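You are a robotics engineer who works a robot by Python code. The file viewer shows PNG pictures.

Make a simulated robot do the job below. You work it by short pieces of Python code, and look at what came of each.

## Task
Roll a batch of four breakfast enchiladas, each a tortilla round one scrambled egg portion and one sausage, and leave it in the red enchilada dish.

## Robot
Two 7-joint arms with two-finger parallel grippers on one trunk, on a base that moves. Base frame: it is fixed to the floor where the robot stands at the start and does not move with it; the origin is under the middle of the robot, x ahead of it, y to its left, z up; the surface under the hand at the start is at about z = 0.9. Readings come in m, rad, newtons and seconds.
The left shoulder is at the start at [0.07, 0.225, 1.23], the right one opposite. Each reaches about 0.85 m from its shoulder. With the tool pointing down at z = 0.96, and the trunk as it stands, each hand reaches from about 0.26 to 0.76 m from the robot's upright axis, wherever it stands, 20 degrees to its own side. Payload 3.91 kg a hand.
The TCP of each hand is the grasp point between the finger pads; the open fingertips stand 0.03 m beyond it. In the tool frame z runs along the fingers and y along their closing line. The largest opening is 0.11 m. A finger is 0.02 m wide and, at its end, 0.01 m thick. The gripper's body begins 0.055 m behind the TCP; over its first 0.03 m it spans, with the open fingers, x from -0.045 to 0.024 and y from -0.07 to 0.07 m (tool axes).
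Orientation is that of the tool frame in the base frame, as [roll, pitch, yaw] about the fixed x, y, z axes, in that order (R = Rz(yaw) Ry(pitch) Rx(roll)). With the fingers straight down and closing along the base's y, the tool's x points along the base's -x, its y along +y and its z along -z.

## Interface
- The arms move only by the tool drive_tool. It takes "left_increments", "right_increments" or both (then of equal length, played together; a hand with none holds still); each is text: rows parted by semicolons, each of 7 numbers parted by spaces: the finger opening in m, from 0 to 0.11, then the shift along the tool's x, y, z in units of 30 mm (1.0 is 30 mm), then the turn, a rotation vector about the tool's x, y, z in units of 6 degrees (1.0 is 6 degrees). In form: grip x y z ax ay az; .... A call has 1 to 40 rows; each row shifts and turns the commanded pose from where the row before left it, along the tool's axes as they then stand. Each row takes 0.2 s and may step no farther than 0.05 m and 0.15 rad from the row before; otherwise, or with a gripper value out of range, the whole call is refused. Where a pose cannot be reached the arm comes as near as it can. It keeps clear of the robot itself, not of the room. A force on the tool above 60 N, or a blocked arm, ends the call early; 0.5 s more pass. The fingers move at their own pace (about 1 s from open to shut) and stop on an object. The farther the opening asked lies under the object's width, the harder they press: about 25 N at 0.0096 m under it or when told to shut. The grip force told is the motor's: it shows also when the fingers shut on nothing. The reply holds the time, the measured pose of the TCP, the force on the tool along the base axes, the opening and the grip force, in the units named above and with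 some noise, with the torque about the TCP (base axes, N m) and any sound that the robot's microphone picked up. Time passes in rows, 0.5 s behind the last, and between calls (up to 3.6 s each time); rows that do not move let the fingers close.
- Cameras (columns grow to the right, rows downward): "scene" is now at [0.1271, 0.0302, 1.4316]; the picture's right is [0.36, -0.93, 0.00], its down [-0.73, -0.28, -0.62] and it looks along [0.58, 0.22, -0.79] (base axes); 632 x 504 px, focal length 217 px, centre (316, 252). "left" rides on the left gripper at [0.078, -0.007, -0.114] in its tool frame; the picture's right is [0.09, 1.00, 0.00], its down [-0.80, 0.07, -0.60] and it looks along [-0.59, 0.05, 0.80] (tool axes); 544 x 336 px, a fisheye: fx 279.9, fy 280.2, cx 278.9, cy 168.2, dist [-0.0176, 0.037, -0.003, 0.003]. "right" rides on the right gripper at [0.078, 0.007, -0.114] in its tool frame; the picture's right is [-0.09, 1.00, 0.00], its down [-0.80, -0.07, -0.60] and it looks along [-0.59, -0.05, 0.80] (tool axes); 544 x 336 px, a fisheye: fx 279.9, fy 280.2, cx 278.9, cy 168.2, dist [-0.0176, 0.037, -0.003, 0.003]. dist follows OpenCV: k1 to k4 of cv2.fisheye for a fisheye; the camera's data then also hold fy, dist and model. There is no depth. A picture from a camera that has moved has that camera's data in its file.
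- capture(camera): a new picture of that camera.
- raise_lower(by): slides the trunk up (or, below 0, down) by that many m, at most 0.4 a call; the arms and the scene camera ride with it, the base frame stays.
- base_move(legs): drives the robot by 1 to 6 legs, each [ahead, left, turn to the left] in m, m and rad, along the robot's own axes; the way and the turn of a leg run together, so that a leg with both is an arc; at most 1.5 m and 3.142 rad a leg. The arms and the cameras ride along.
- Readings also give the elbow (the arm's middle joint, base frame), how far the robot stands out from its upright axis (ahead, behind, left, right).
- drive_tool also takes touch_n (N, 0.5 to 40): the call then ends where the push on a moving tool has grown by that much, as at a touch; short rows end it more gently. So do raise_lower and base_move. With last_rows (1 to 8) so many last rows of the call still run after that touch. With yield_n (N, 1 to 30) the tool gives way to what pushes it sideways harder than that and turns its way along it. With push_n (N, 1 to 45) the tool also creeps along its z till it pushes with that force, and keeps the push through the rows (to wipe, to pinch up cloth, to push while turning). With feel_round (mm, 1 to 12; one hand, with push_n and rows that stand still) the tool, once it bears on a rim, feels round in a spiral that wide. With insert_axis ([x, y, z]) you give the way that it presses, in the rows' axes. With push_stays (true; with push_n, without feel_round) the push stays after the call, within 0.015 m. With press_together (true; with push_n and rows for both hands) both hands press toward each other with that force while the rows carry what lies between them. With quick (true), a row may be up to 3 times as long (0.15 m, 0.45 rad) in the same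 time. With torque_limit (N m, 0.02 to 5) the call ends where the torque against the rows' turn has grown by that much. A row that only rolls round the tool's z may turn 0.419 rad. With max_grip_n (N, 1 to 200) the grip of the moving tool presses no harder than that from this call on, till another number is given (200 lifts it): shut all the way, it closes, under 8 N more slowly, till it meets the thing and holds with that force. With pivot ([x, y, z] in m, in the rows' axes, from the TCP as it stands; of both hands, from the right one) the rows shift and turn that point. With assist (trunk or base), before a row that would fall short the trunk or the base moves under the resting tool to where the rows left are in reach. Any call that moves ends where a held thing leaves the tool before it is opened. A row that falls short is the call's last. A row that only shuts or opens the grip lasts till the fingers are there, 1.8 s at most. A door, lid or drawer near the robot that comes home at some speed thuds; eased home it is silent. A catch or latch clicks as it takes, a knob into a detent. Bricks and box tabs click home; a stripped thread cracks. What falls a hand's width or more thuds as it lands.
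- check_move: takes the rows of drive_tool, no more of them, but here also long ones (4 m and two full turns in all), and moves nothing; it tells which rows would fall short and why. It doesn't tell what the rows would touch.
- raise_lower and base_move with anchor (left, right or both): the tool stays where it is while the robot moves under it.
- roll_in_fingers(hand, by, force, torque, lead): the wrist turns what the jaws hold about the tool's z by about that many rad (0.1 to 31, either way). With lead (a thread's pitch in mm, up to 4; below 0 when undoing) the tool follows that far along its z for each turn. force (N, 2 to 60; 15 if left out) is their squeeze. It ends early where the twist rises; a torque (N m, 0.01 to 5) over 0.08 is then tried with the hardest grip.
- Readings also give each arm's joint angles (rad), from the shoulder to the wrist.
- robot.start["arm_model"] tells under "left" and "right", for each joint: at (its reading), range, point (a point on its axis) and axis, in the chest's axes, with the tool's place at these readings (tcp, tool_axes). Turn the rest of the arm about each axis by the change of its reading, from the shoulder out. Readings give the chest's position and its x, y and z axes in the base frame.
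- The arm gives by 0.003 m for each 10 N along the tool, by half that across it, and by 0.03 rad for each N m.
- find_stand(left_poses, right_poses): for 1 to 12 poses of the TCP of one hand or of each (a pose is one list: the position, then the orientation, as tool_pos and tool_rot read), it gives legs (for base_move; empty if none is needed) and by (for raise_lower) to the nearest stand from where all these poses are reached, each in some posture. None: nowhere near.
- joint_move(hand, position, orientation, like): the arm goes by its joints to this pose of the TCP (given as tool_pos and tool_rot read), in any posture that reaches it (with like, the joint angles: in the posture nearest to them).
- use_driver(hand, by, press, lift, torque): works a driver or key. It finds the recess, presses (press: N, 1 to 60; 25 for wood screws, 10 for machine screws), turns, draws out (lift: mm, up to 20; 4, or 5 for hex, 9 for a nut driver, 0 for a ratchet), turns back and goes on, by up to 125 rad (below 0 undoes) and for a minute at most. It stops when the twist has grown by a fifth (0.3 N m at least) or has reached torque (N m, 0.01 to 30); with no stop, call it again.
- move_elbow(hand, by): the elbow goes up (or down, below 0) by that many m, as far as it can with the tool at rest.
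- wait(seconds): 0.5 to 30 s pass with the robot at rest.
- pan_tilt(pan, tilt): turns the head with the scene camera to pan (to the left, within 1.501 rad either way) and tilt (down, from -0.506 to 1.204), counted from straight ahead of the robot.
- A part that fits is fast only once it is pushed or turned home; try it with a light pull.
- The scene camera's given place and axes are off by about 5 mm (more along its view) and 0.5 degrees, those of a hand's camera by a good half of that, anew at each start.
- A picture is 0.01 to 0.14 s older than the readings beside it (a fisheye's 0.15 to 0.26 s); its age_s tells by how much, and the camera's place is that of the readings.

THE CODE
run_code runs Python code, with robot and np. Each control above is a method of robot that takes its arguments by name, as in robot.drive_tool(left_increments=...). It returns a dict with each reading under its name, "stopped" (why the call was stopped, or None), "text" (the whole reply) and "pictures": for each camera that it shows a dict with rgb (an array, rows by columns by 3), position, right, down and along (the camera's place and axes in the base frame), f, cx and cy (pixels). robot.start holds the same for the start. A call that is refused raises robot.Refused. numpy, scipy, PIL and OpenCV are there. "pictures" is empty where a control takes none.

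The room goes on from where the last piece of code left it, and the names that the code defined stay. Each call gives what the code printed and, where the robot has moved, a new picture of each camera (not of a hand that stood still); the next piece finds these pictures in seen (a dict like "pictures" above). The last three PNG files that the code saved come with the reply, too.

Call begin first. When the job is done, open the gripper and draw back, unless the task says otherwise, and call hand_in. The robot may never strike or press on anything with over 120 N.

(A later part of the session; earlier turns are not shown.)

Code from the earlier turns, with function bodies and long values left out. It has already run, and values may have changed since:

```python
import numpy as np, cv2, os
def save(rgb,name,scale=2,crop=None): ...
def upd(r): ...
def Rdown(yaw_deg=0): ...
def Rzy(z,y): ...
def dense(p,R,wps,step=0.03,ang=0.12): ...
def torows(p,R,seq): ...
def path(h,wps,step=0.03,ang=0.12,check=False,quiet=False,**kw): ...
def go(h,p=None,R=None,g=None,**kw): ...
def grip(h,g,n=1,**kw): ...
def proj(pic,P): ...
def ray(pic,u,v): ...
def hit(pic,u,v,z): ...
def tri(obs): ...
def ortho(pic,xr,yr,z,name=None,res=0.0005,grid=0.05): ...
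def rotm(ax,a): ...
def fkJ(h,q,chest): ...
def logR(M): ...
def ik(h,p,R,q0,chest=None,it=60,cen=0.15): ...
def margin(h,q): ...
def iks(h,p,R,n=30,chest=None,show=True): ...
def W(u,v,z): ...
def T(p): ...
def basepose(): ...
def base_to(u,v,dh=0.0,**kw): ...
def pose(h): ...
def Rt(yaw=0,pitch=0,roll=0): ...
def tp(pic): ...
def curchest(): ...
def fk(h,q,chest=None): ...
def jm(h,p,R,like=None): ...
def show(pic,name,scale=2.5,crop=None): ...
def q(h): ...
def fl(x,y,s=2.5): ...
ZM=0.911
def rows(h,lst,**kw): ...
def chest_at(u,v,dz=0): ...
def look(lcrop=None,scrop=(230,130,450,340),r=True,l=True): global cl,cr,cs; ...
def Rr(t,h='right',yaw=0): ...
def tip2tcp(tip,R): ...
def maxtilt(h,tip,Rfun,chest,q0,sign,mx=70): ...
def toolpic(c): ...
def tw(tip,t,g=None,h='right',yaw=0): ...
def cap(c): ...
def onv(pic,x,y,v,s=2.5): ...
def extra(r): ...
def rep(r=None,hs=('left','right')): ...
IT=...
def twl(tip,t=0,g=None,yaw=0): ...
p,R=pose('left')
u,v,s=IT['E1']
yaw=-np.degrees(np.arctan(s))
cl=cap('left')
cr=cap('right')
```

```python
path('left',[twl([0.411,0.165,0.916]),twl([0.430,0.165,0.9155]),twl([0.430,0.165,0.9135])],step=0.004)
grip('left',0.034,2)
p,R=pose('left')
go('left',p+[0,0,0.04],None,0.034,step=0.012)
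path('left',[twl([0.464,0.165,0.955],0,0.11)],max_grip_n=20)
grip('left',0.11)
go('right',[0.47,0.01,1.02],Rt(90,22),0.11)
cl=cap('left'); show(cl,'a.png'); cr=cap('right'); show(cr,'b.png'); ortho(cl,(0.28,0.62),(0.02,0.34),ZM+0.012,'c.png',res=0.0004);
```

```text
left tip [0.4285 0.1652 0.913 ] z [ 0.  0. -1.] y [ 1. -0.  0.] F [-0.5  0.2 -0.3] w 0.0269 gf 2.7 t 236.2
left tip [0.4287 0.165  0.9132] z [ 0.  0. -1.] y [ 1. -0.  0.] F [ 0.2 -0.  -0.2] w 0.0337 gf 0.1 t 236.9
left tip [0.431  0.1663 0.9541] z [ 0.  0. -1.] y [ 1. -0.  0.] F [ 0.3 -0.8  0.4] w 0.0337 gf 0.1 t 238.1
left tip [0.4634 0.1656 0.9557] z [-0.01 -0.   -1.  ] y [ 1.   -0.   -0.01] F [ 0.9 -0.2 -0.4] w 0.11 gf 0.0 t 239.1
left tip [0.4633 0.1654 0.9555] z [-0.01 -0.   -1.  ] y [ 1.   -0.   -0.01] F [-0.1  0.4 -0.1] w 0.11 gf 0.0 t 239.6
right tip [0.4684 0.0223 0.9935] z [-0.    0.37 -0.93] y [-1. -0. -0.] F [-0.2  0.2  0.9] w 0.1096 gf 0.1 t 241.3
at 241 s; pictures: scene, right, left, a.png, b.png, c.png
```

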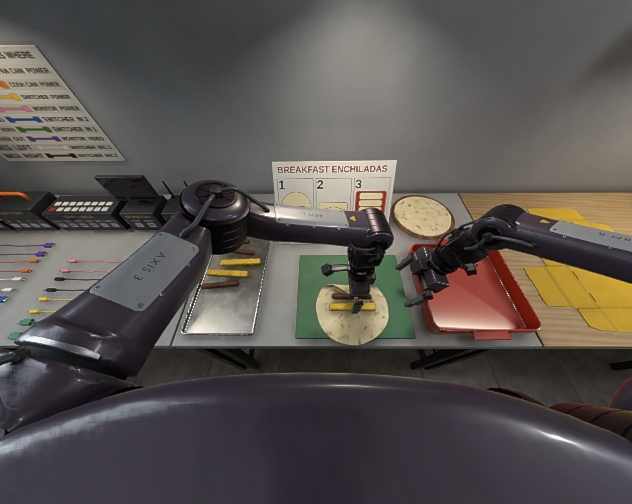

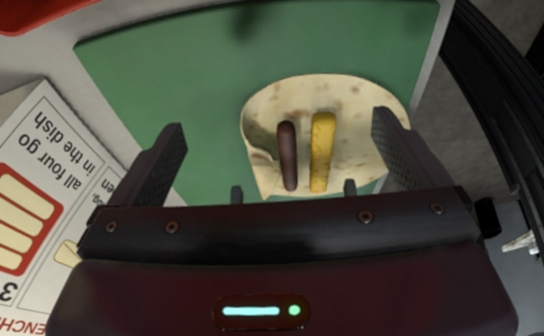

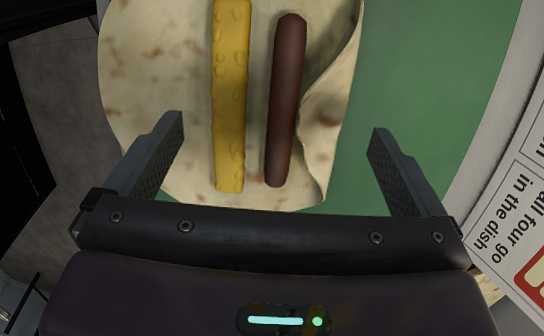

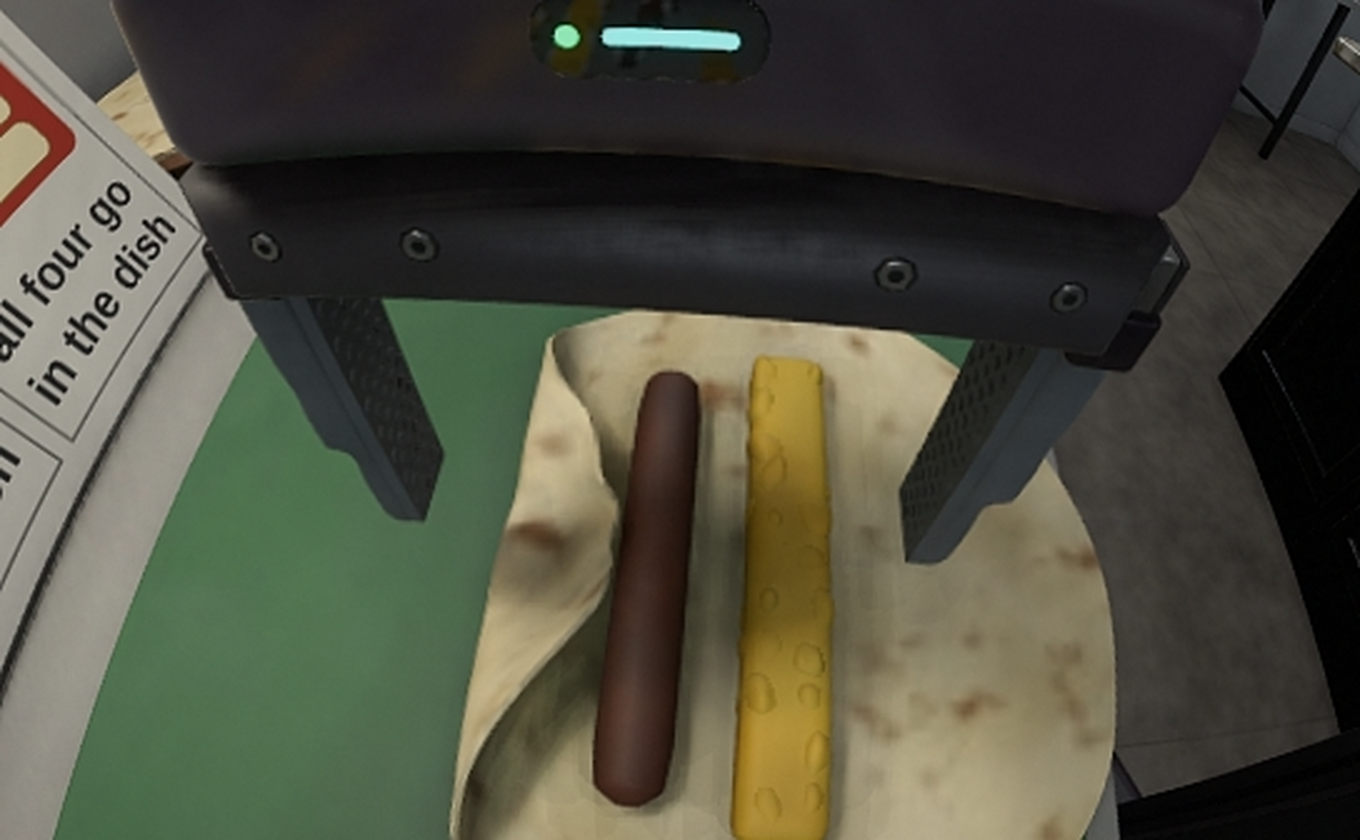

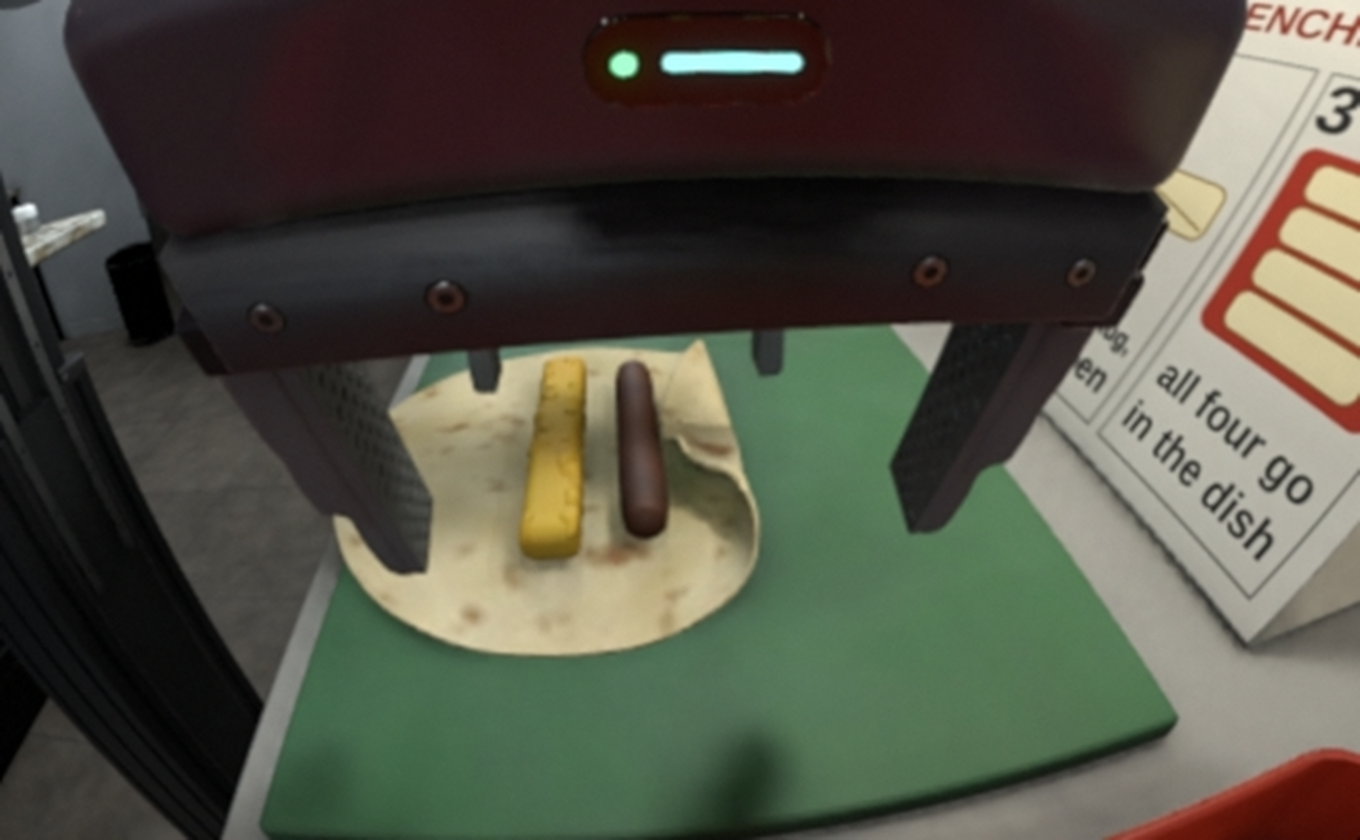

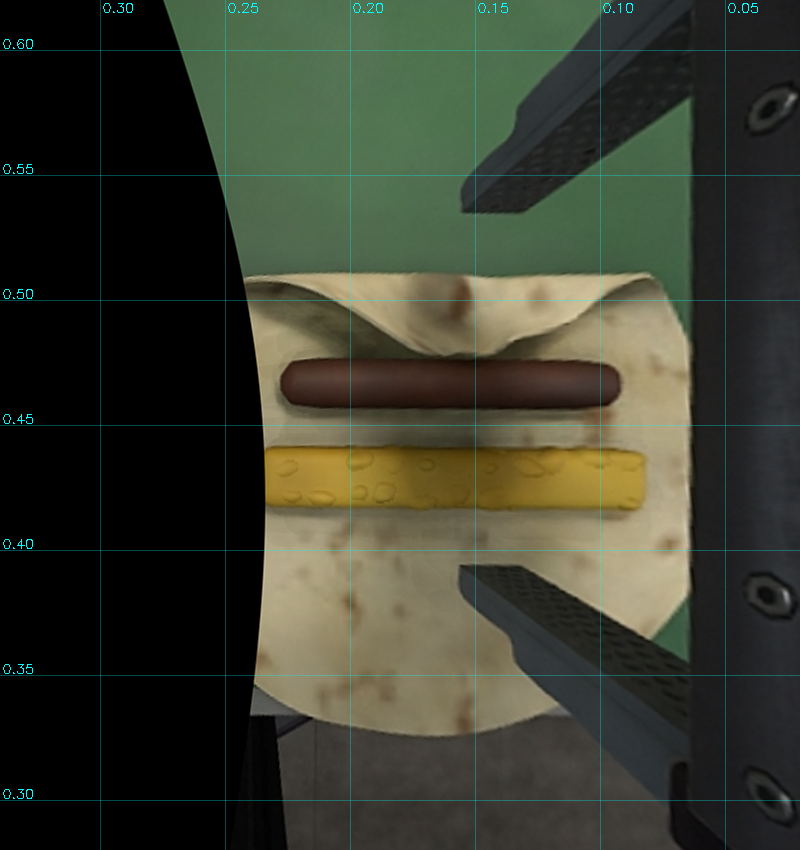

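```python
def sweep(h,ufar,v,z,ws):
    wp=[tw([ufar-w/2,v,z],0,w,h) for w in ws]
    return path(h,wp,step=0.02)
path('left',[twl([0.463,0.165,0.9155],0,0.11)],step=0.01)
sweep('left',0.516,0.165,0.9155,[0.104,0.099,0.094,0.089,0.084,0.079,0.074,0.074])
cl=cap('left'); show(cl,'a.png',4,(130,110,400,336)); cr=cap('right'); show(cr,'b.png',5,(150,120,380,280))
```

```text
left tip [0.4622 0.1632 0.9149] z [ 0.  0. -1.] y [ 1. -0.  0.] F [ 0.5  0.  -0.1] w 0.11 gf 0.0 t 243.2
left tip [0.4801 0.1661 0.9159] z [-0. -0. -1.] y [ 1. -0. -0.] F [-0.6 -0.4  0.3] w 0.0747 gf 0.5 t 244.9
at 245 s; pictures: scene, left, a.png, b.png
```

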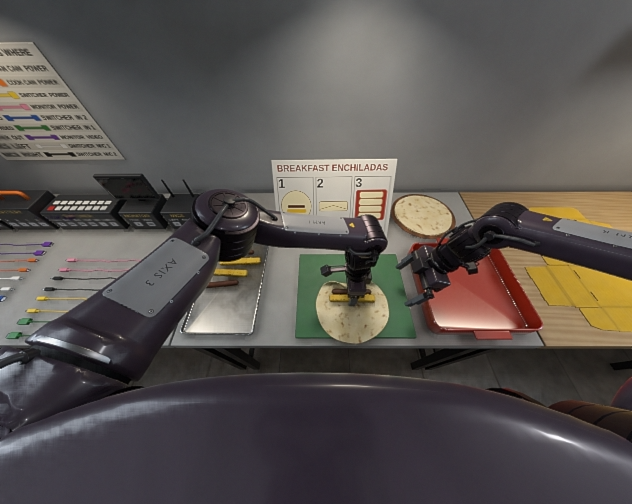

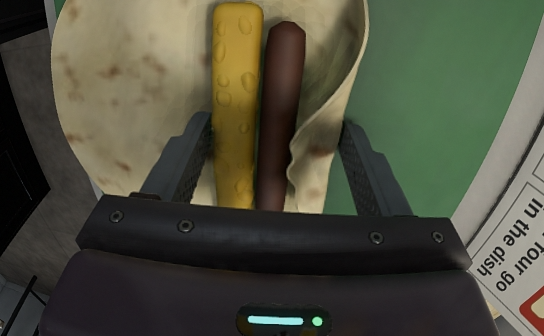

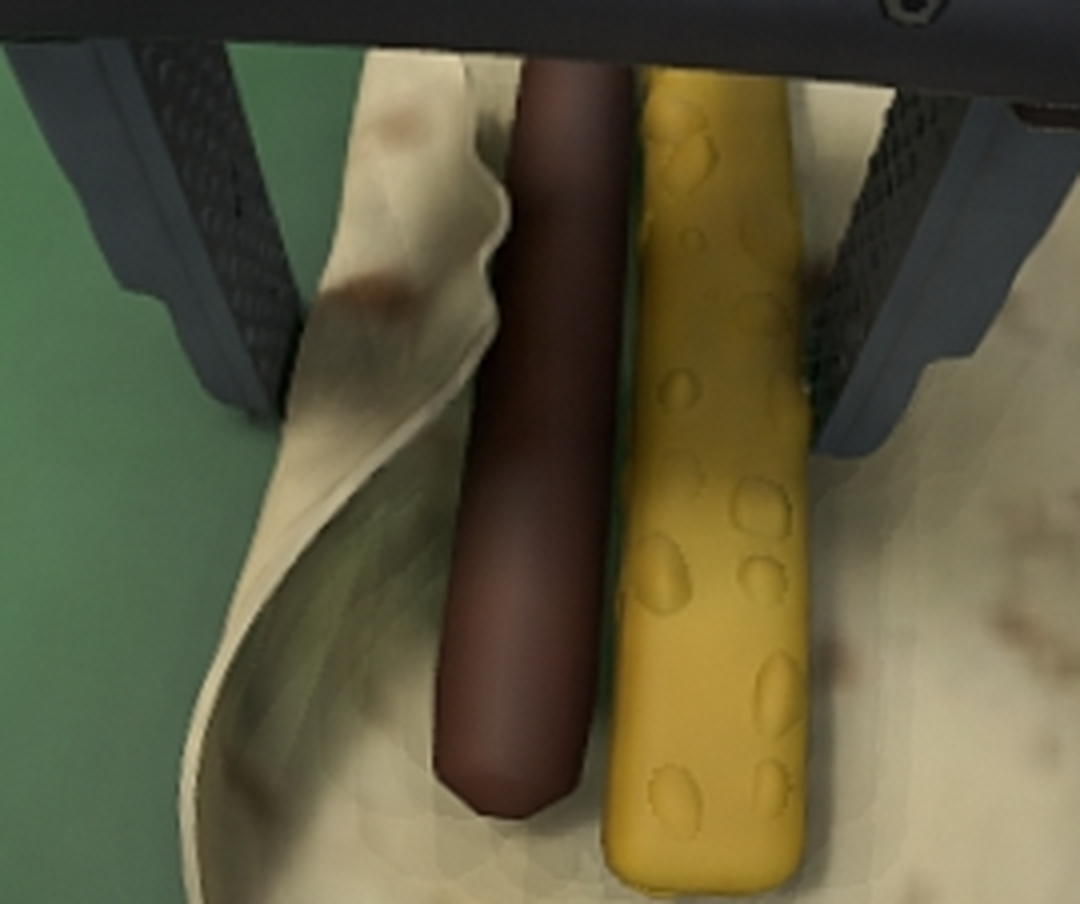

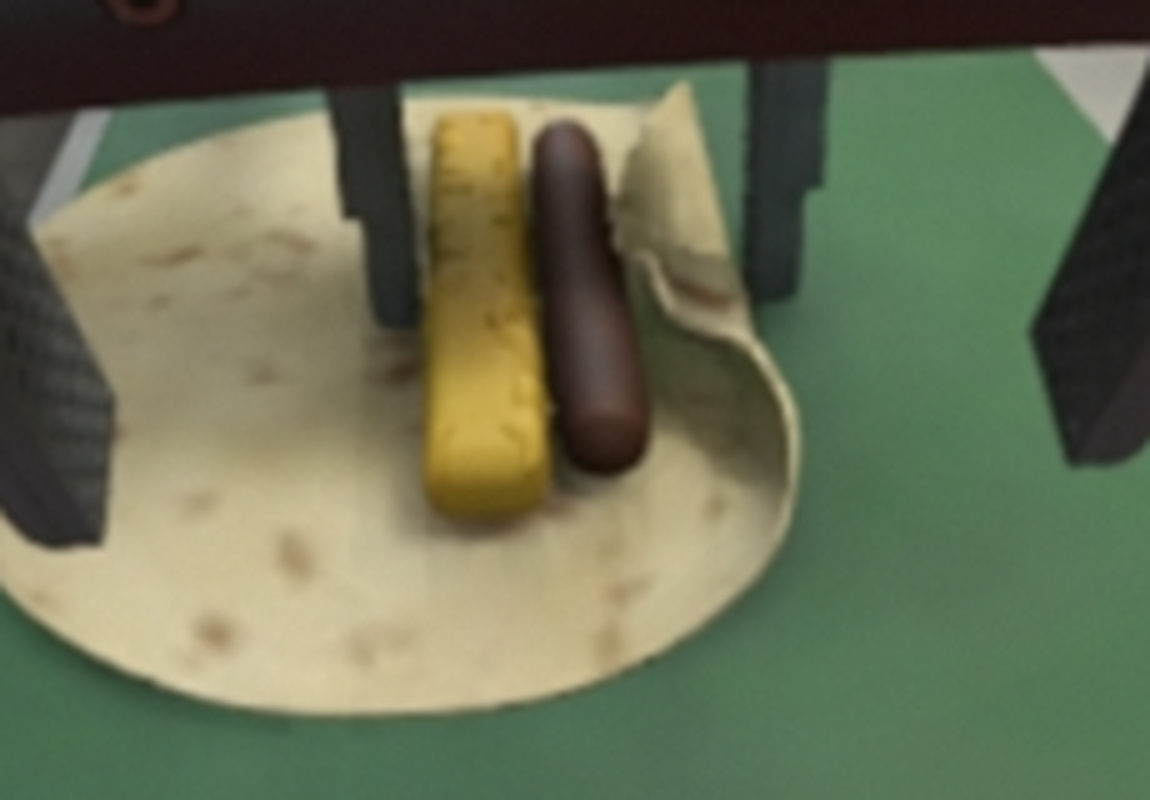

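```python
sweep('left',0.516,0.165,0.9155,[0.070,0.066,0.062,0.062])
cl=cap('left'); show(cl,'a.png',4,(130,110,400,336)); cr=cap('right'); show(cr,'b.png',5,(150,120,380,280))
```

```text
left tip [0.4847 0.165  0.9163] z [ 0. -0. -1.] y [ 1. -0.  0.] F [-0.9  0.3 -0.5] w 0.0619 gf 0.0 t 246.1
at 246 s; pictures: scene, left, a.png, b.png
```

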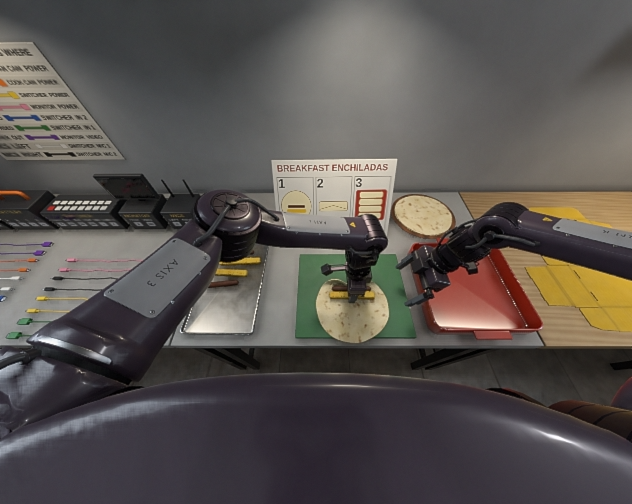

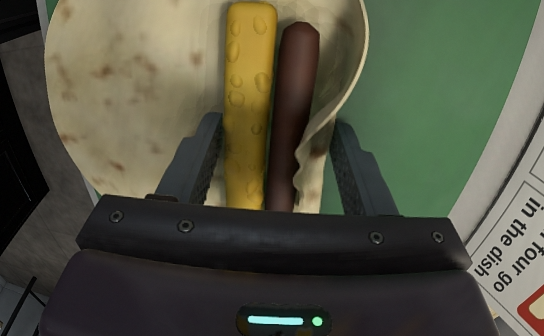

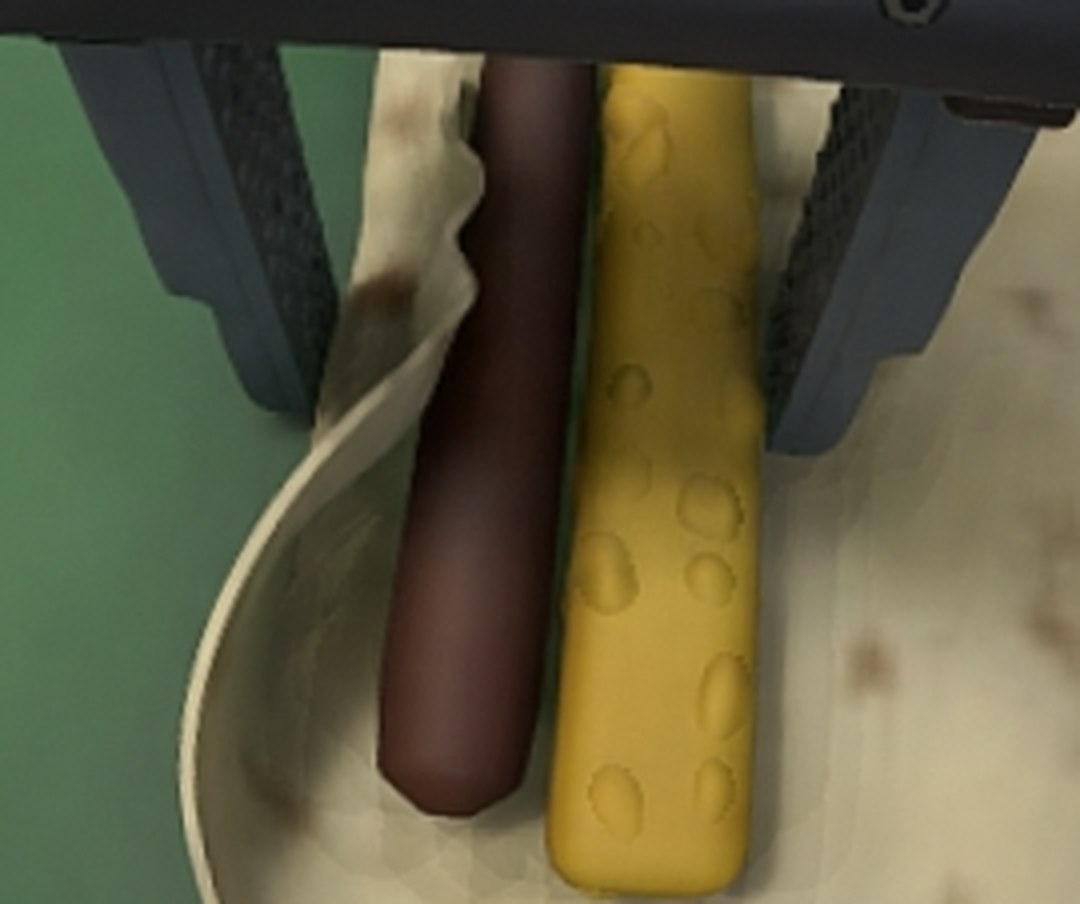

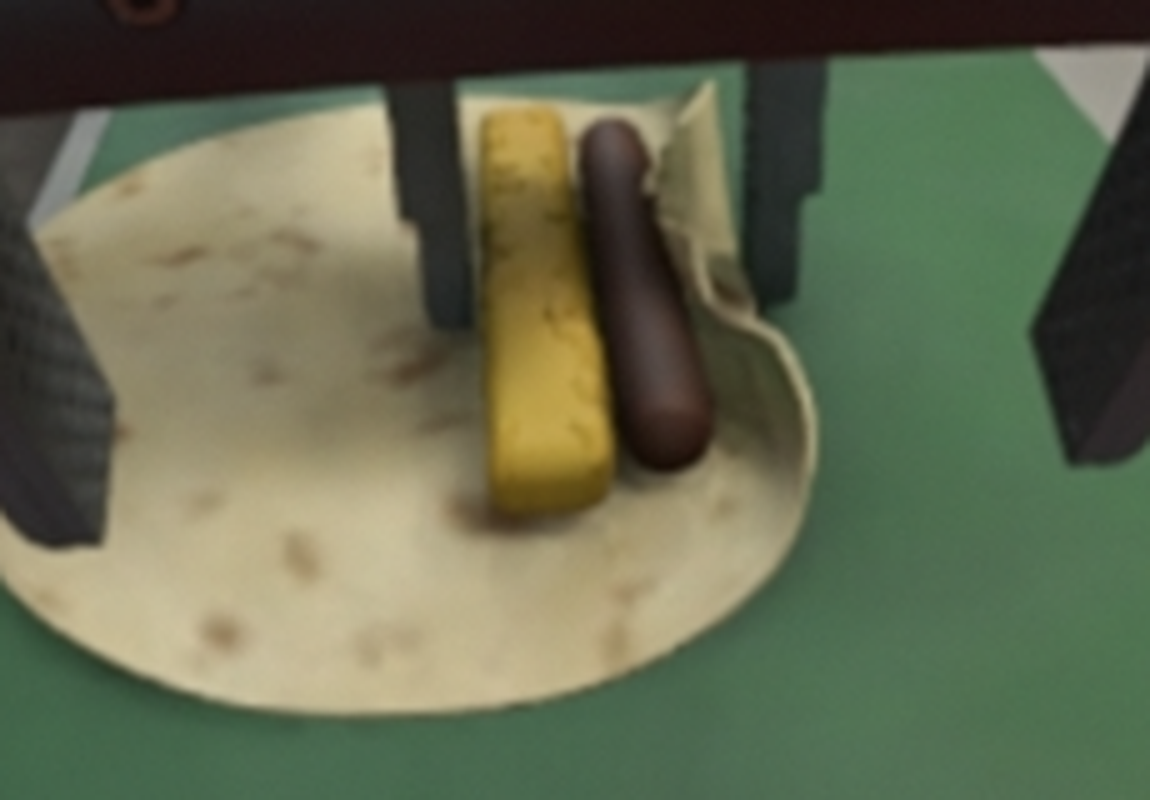

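```python
path('left',[twl([0.482,0.165,0.9155],0,0.057),twl([0.479,0.165,0.9155],0,0.052),twl([0.479,0.165,0.9155],0,0.052)],max_grip_n=6)
cr=cap('right'); show(cr,'a.png',5,(150,120,380,280))
path('left',[twl([0.478,0.165,0.917],0,0.058),twl([0.477,0.165,0.928],0,0.058),twl([0.473,0.165,0.935],0,0.058),twl([0.462,0.165,0.9365],0,0.058),twl([0.450,0.165,0.936],0,0.058)],step=0.005)
cl=cap('left'); show(cl,'b.png',4,(130,110,400,336)); cr=cap('right'); show(cr,'c.png',5,(150,120,380,280))
```

```text
left tip [0.4793 0.1648 0.9151] z [ 0.01  0.   -1.  ] y [1.   0.01 0.01] F [ 0.9 -0.3  0.4] w 0.0532 gf 0.8 t 247.1
left tip [0.4499 0.1645 0.9364] z [-0. -0. -1.] y [ 1. -0. -0.] F [1.  0.8 1.3] w 0.0583 gf 0.5 t 249.9
at 250 s; pictures: scene, left, a.png, b.png, c.png
```

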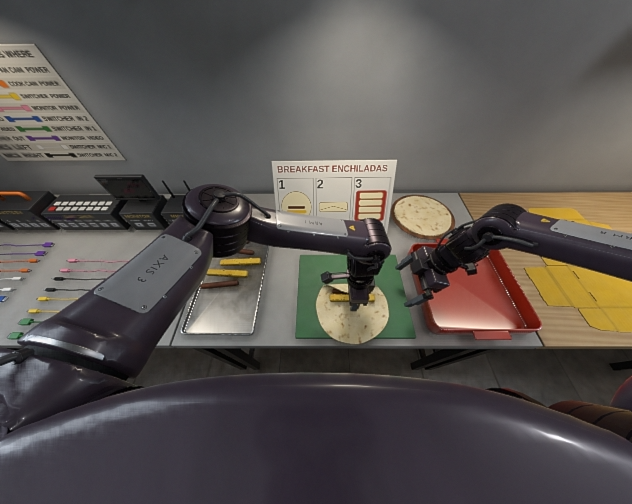

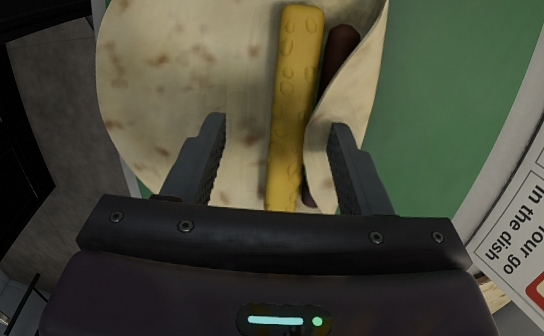

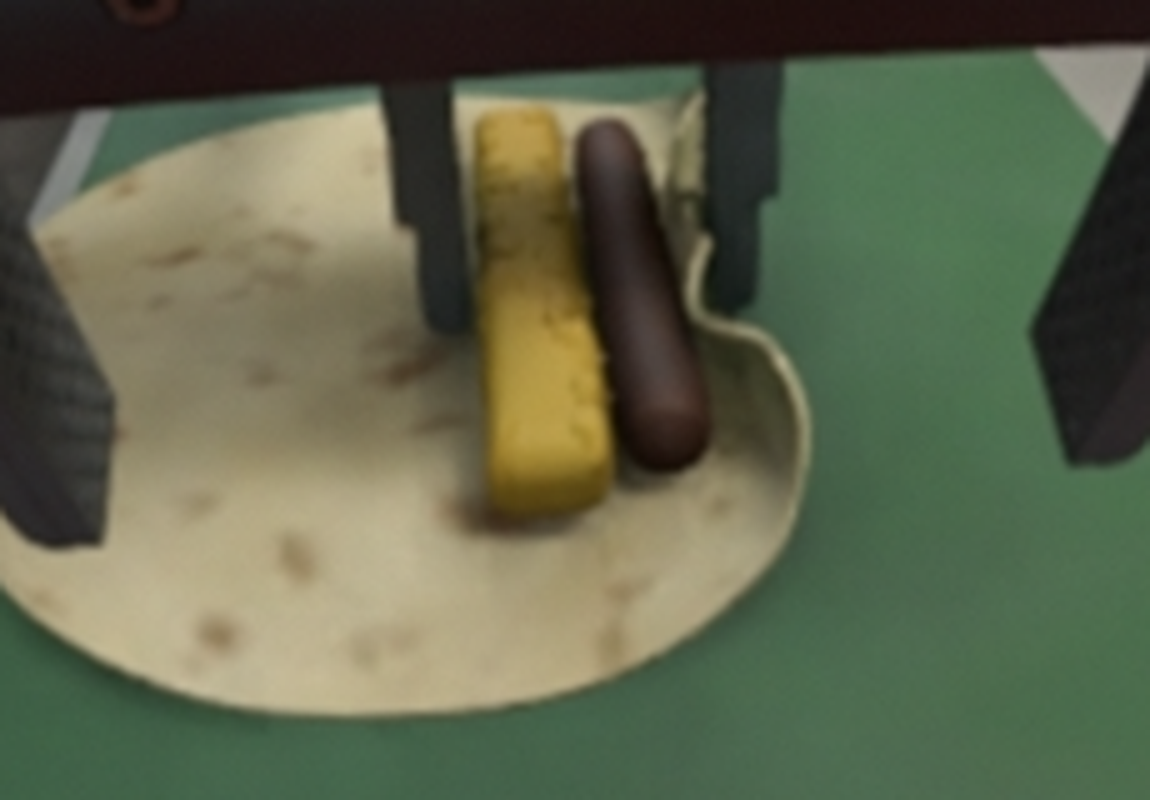

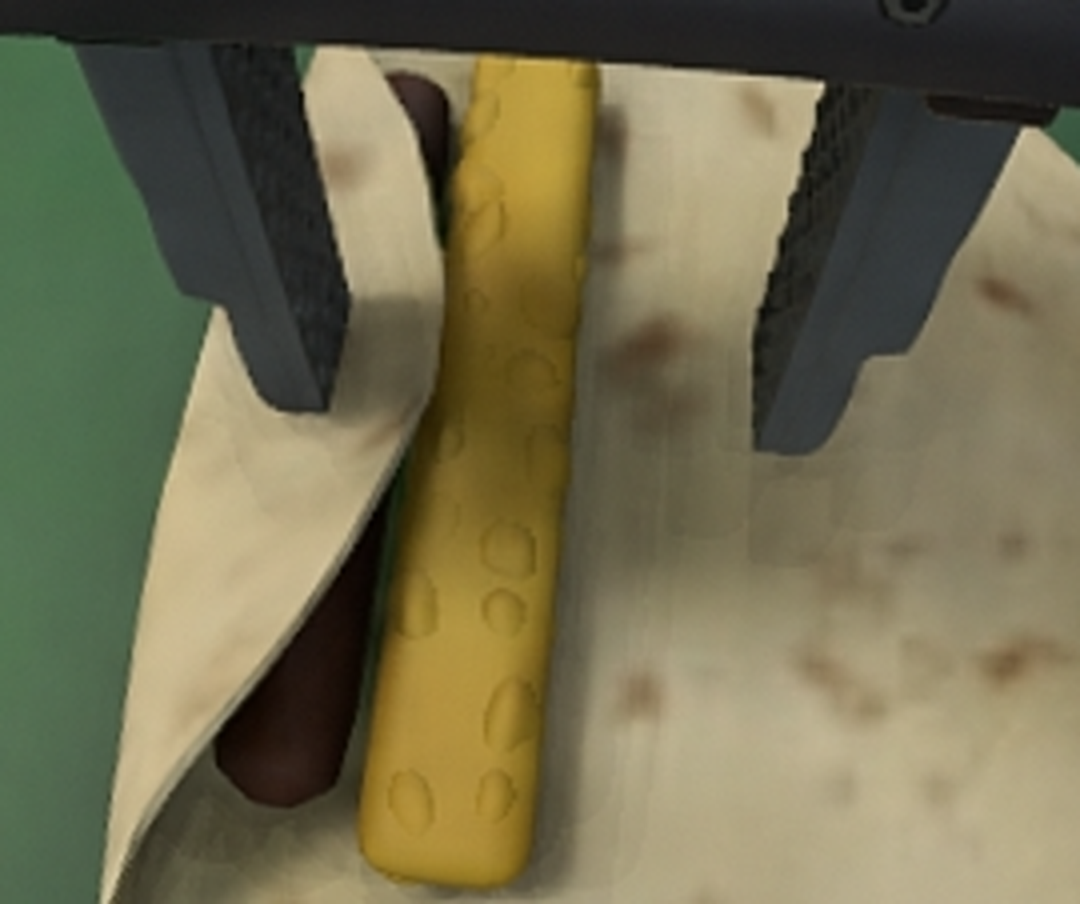

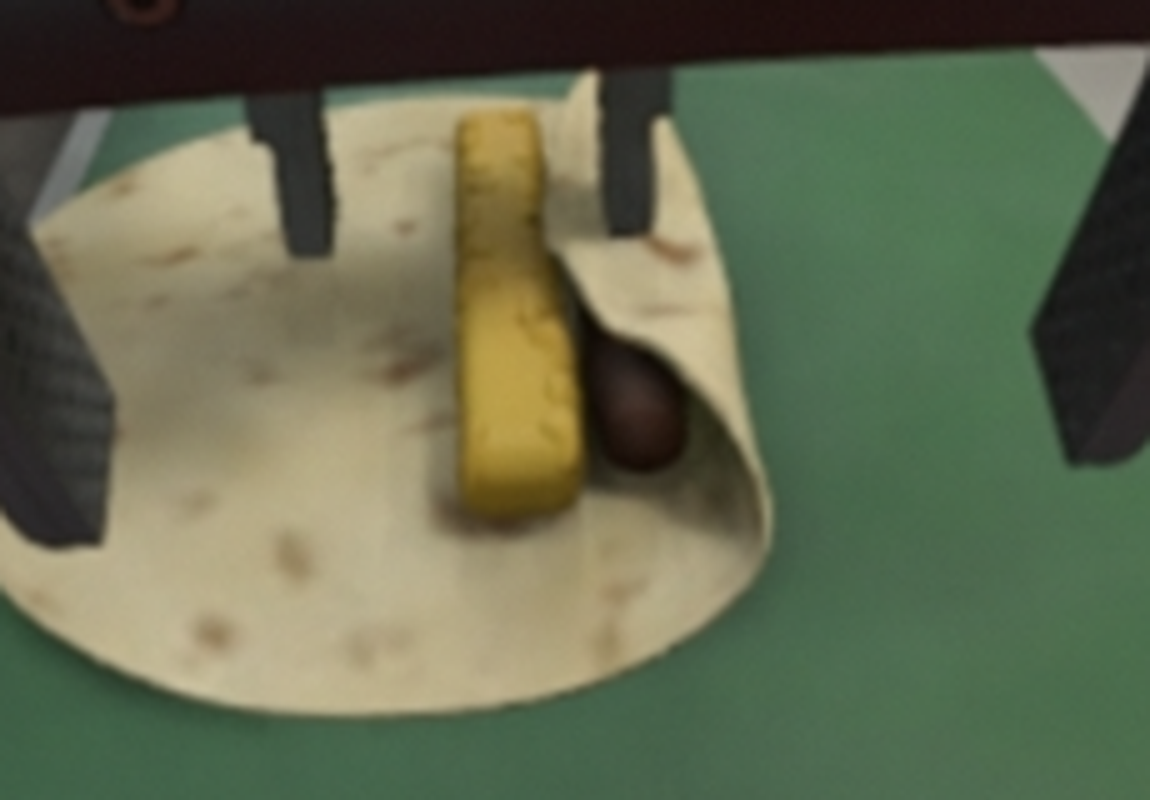

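```python
path('left',[twl([0.436,0.165,0.9362],0,0.058)],step=0.004)
cr=cap('right'); show(cr,'a.png',5,(150,120,380,280))
path('left',[twl([0.436,0.165,0.96],0,0.058),twl([0.45,0.30,0.98],0,0.11),([0.45,0.37,0.975],Rt(-90,40),0.11)],step=0.02,max_grip_n=20)
robot.wait(seconds=0.5)
cl=cap('left'); show(cl,'b.png',5,(150,110,400,270)); cr=cap('right'); show(cr,'c.png',5,(150,120,380,280))
```

```text
left tip [0.436  0.1656 0.9345] z [-0.  0. -1.] y [ 1.  0. -0.] F [ 0.2 -0.4  0.1] w 0.0583 gf 0.3 t 251.1
left tip [0.4497 0.3517 0.9517] z [-0.   -0.65 -0.76] y [ 1. -0. -0.] F [ 0.5 -0.3 -0.2] w 0.1092 gf 0.2 t 255.2
at 256 s; pictures: scene, left, a.png, b.png, c.png
```

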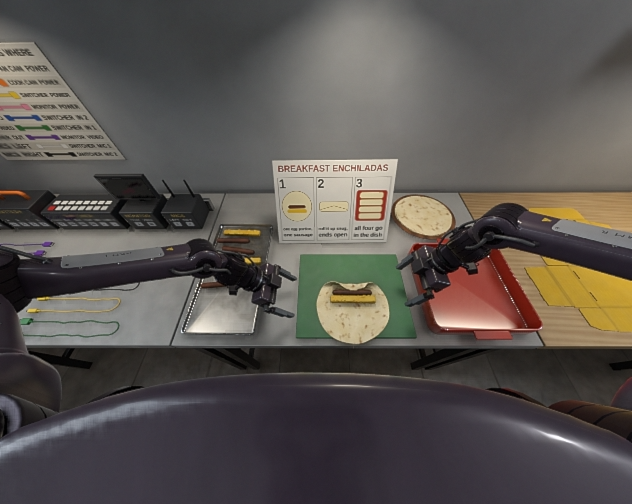

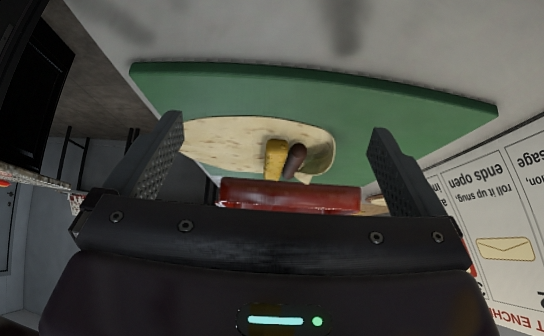

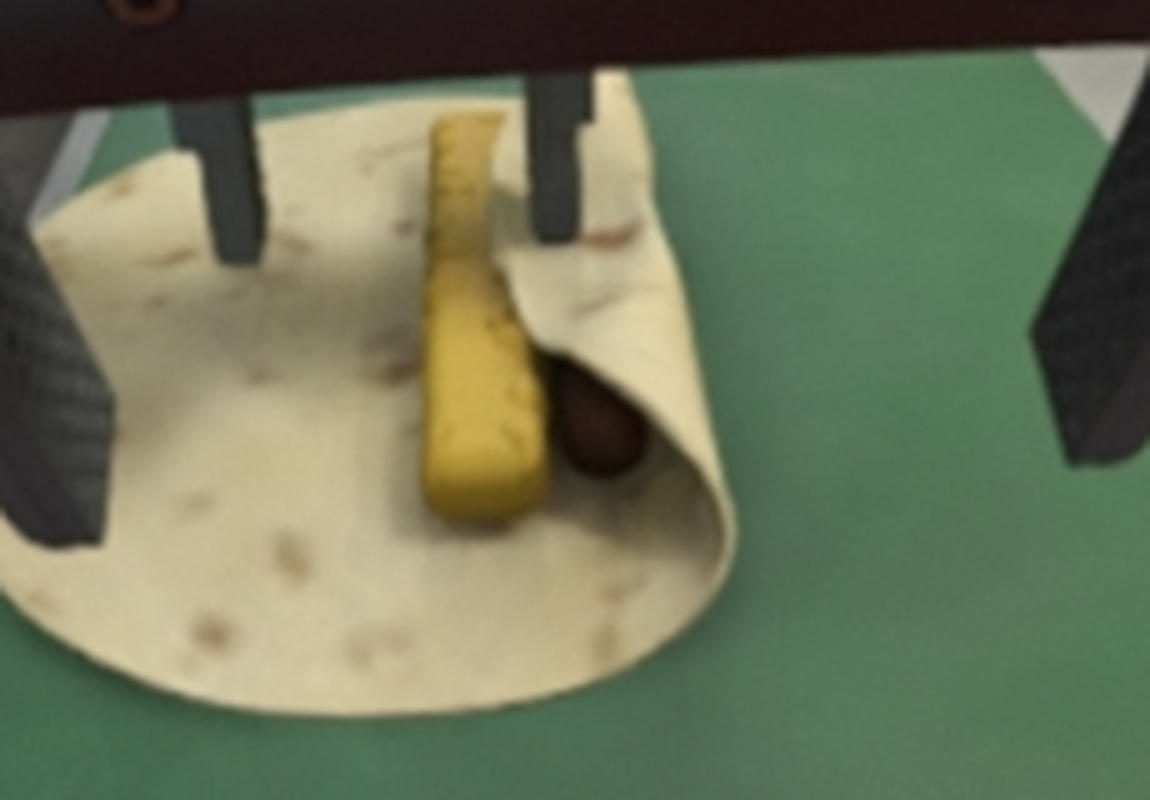

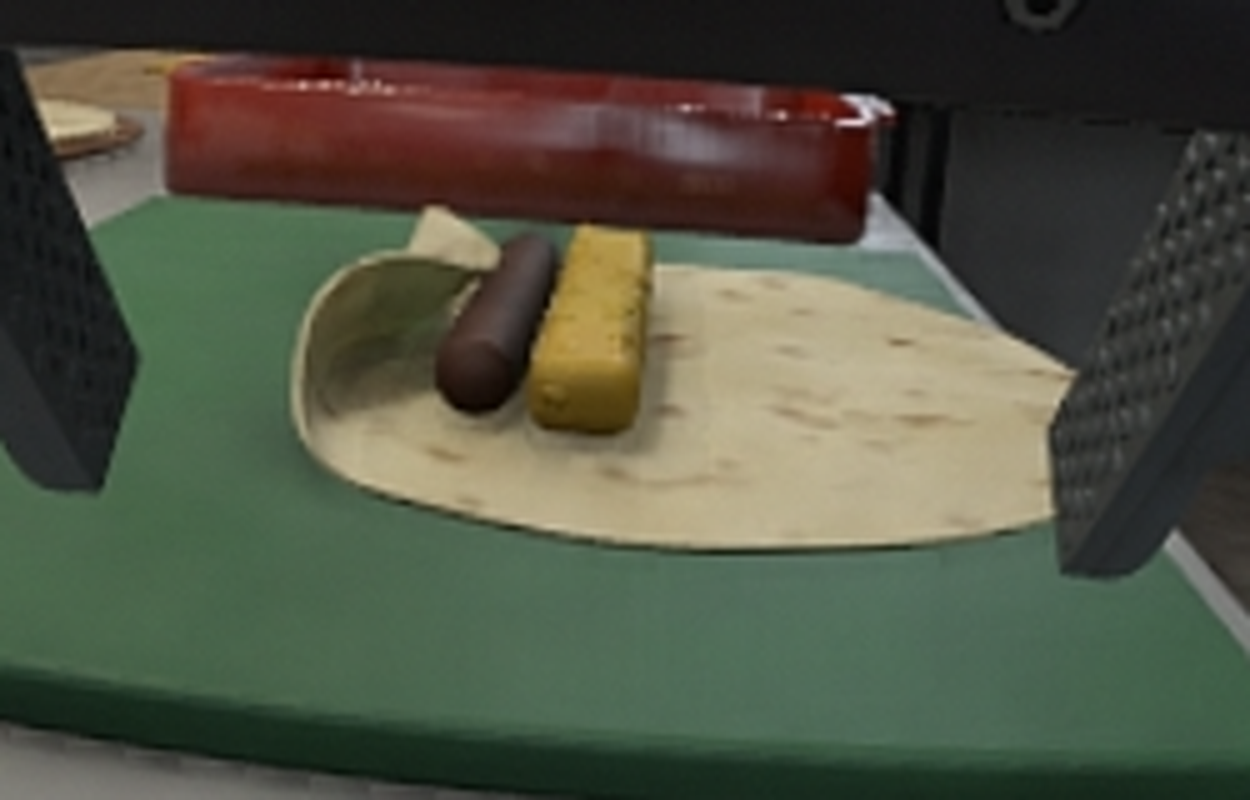

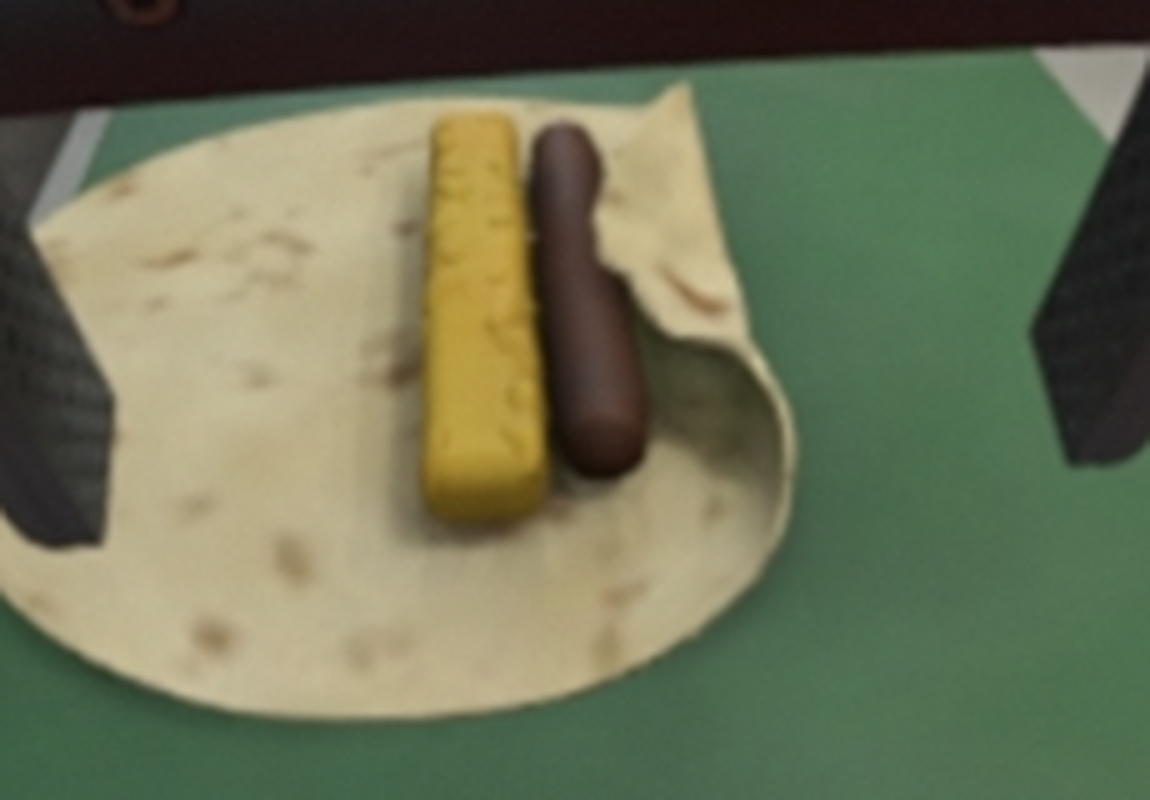

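```python
go('right',[0.42,0.11,1.03],Rr(0),0.11)
robot.wait(seconds=0.5)
cr=cap('right'); ortho(cr,(0.28,0.56),(0.02,0.32),ZM+0.002,'a.png',res=0.0003,grid=0.02); ortho(cr,(0.28,0.56),(0.02,0.32),ZM+0.016,'b.png',res=0.0003,grid=0.02)
def tws(tip,pitch,g=None): R=Rt(-90,pitch); return (tip2tcp(tip,R),R,g)
path('left',[tws([0.52,0.26,0.96],70),tws([0.52,0.21,0.935],70),tws([0.48,0.21,0.944],70),tws([0.48,0.30,0.96],70),twl([0.48,0.25,1.0]),twl([0.48,0.18,0.915],-10)],step=0.06,ang=0.25,check=True)
path('right',[tw([0.31,0.165,0.93],-50),tw([0.335,0.165,0.915],-50),tw([0.39,0.165,0.99],-10),tw([0.48,0.165,1.0],25),tw([0.54,0.165,0.925],35)],step=0.06,ang=0.25,check=True);
```

```text
right tip [0.4199 0.1084 0.9992] z [-0.  0. -1.] y [-1.  0.  0.] F [-0.2  0.   0.5] w 0.1096 gf 0.1 t 257.6
left hand would fall short: row 14 (row 14: the arm would meet the other arm; short by 0.02 m and 0.035 rad; the last pose is in reach with the trunk moved by -0.35 m; with assist the robot looks for a place from which the rows are in reach)
right hand would fall short: row 8, 9, 10, 11, 12, 13 (row 8: the arm would meet the robot's body; short by 0.015 m and 0.087 rad; another posture of the arm reaches the last pose; with assist the robot looks for a place from which the rows are in reach)
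at 258 s; pictures: scene, right, a.png, b.png
```

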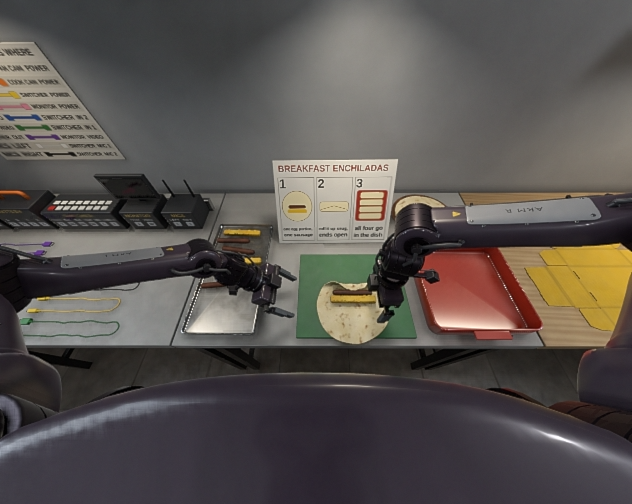

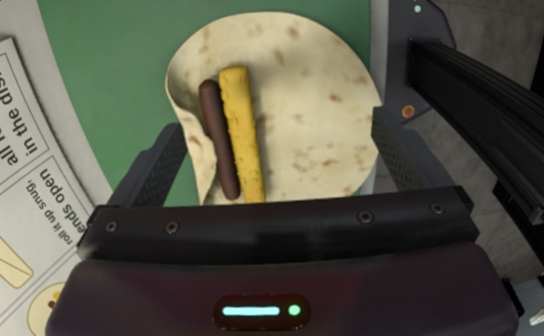

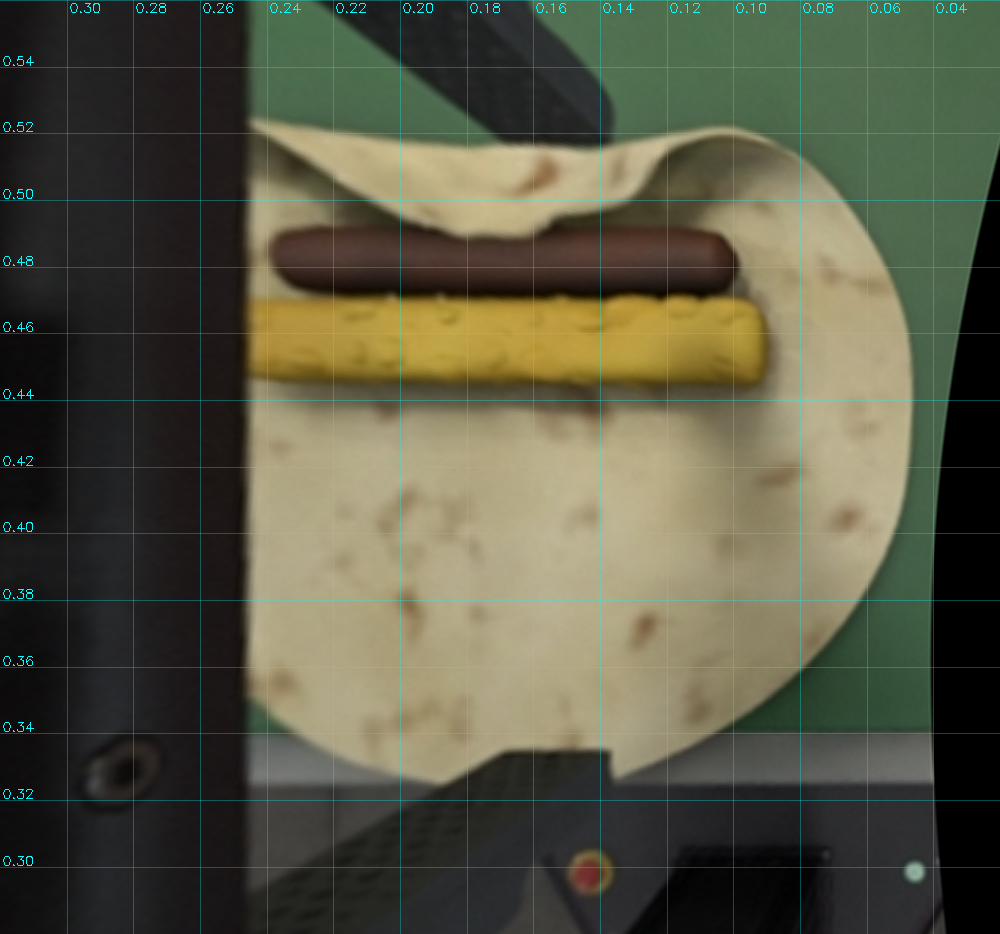

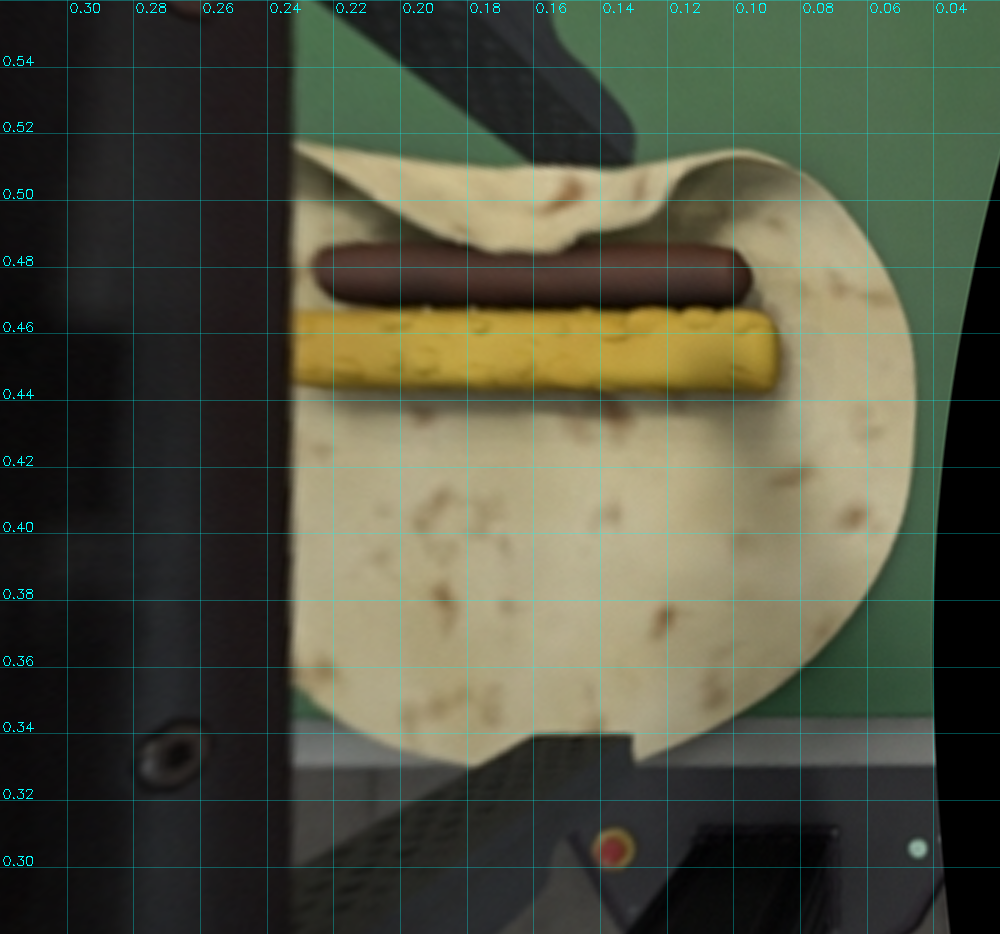

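```python
base_to(0.025,0.28)
go('left',[0.36,0.37,0.97],Rt(-90,42),0.11)
def lowcorner(c,t,w):
    # centre tip such that the inner tip corner of the near (lower) finger is at c
    return np.array(c,float)-Rr(t).apply([0,w/2,0])
wp=[tw([0.36,0.163,0.99],-15,0.022),tw(lowcorner([0.312,0.163,0.93],-45,0.022),-45,0.022),tw(lowcorner([0.314,0.163,0.911],-45,0.022),-45,0.022)]
path('right',wp+[tw([0.345,0.163,0.93],-45),tw([0.39,0.165,0.99],-10),tw([0.48,0.165,0.98],25),tw([0.53,0.165,0.94],30)],step=0.06,ang=0.25,check=True);
```

```text
base [0.0232 0.2804 0.001 ] None
left tip [0.3621 0.3497 0.9476] z [ 0.   -0.66 -0.75] y [ 1.  0. -0.] F [ 0.1  0.8 -0.2] w 0.1092 gf 0.1 t 260.5
right hand would fall short: row 4, 5, 6, 7, 15 (row 4: the arm would meet the robot's body; short by 0.003 m and 0.017 rad; another posture of the arm reaches the last pose; with assist the robot looks for a place from which the rows are in reach)
at 260 s; pictures: scene, right, left
```

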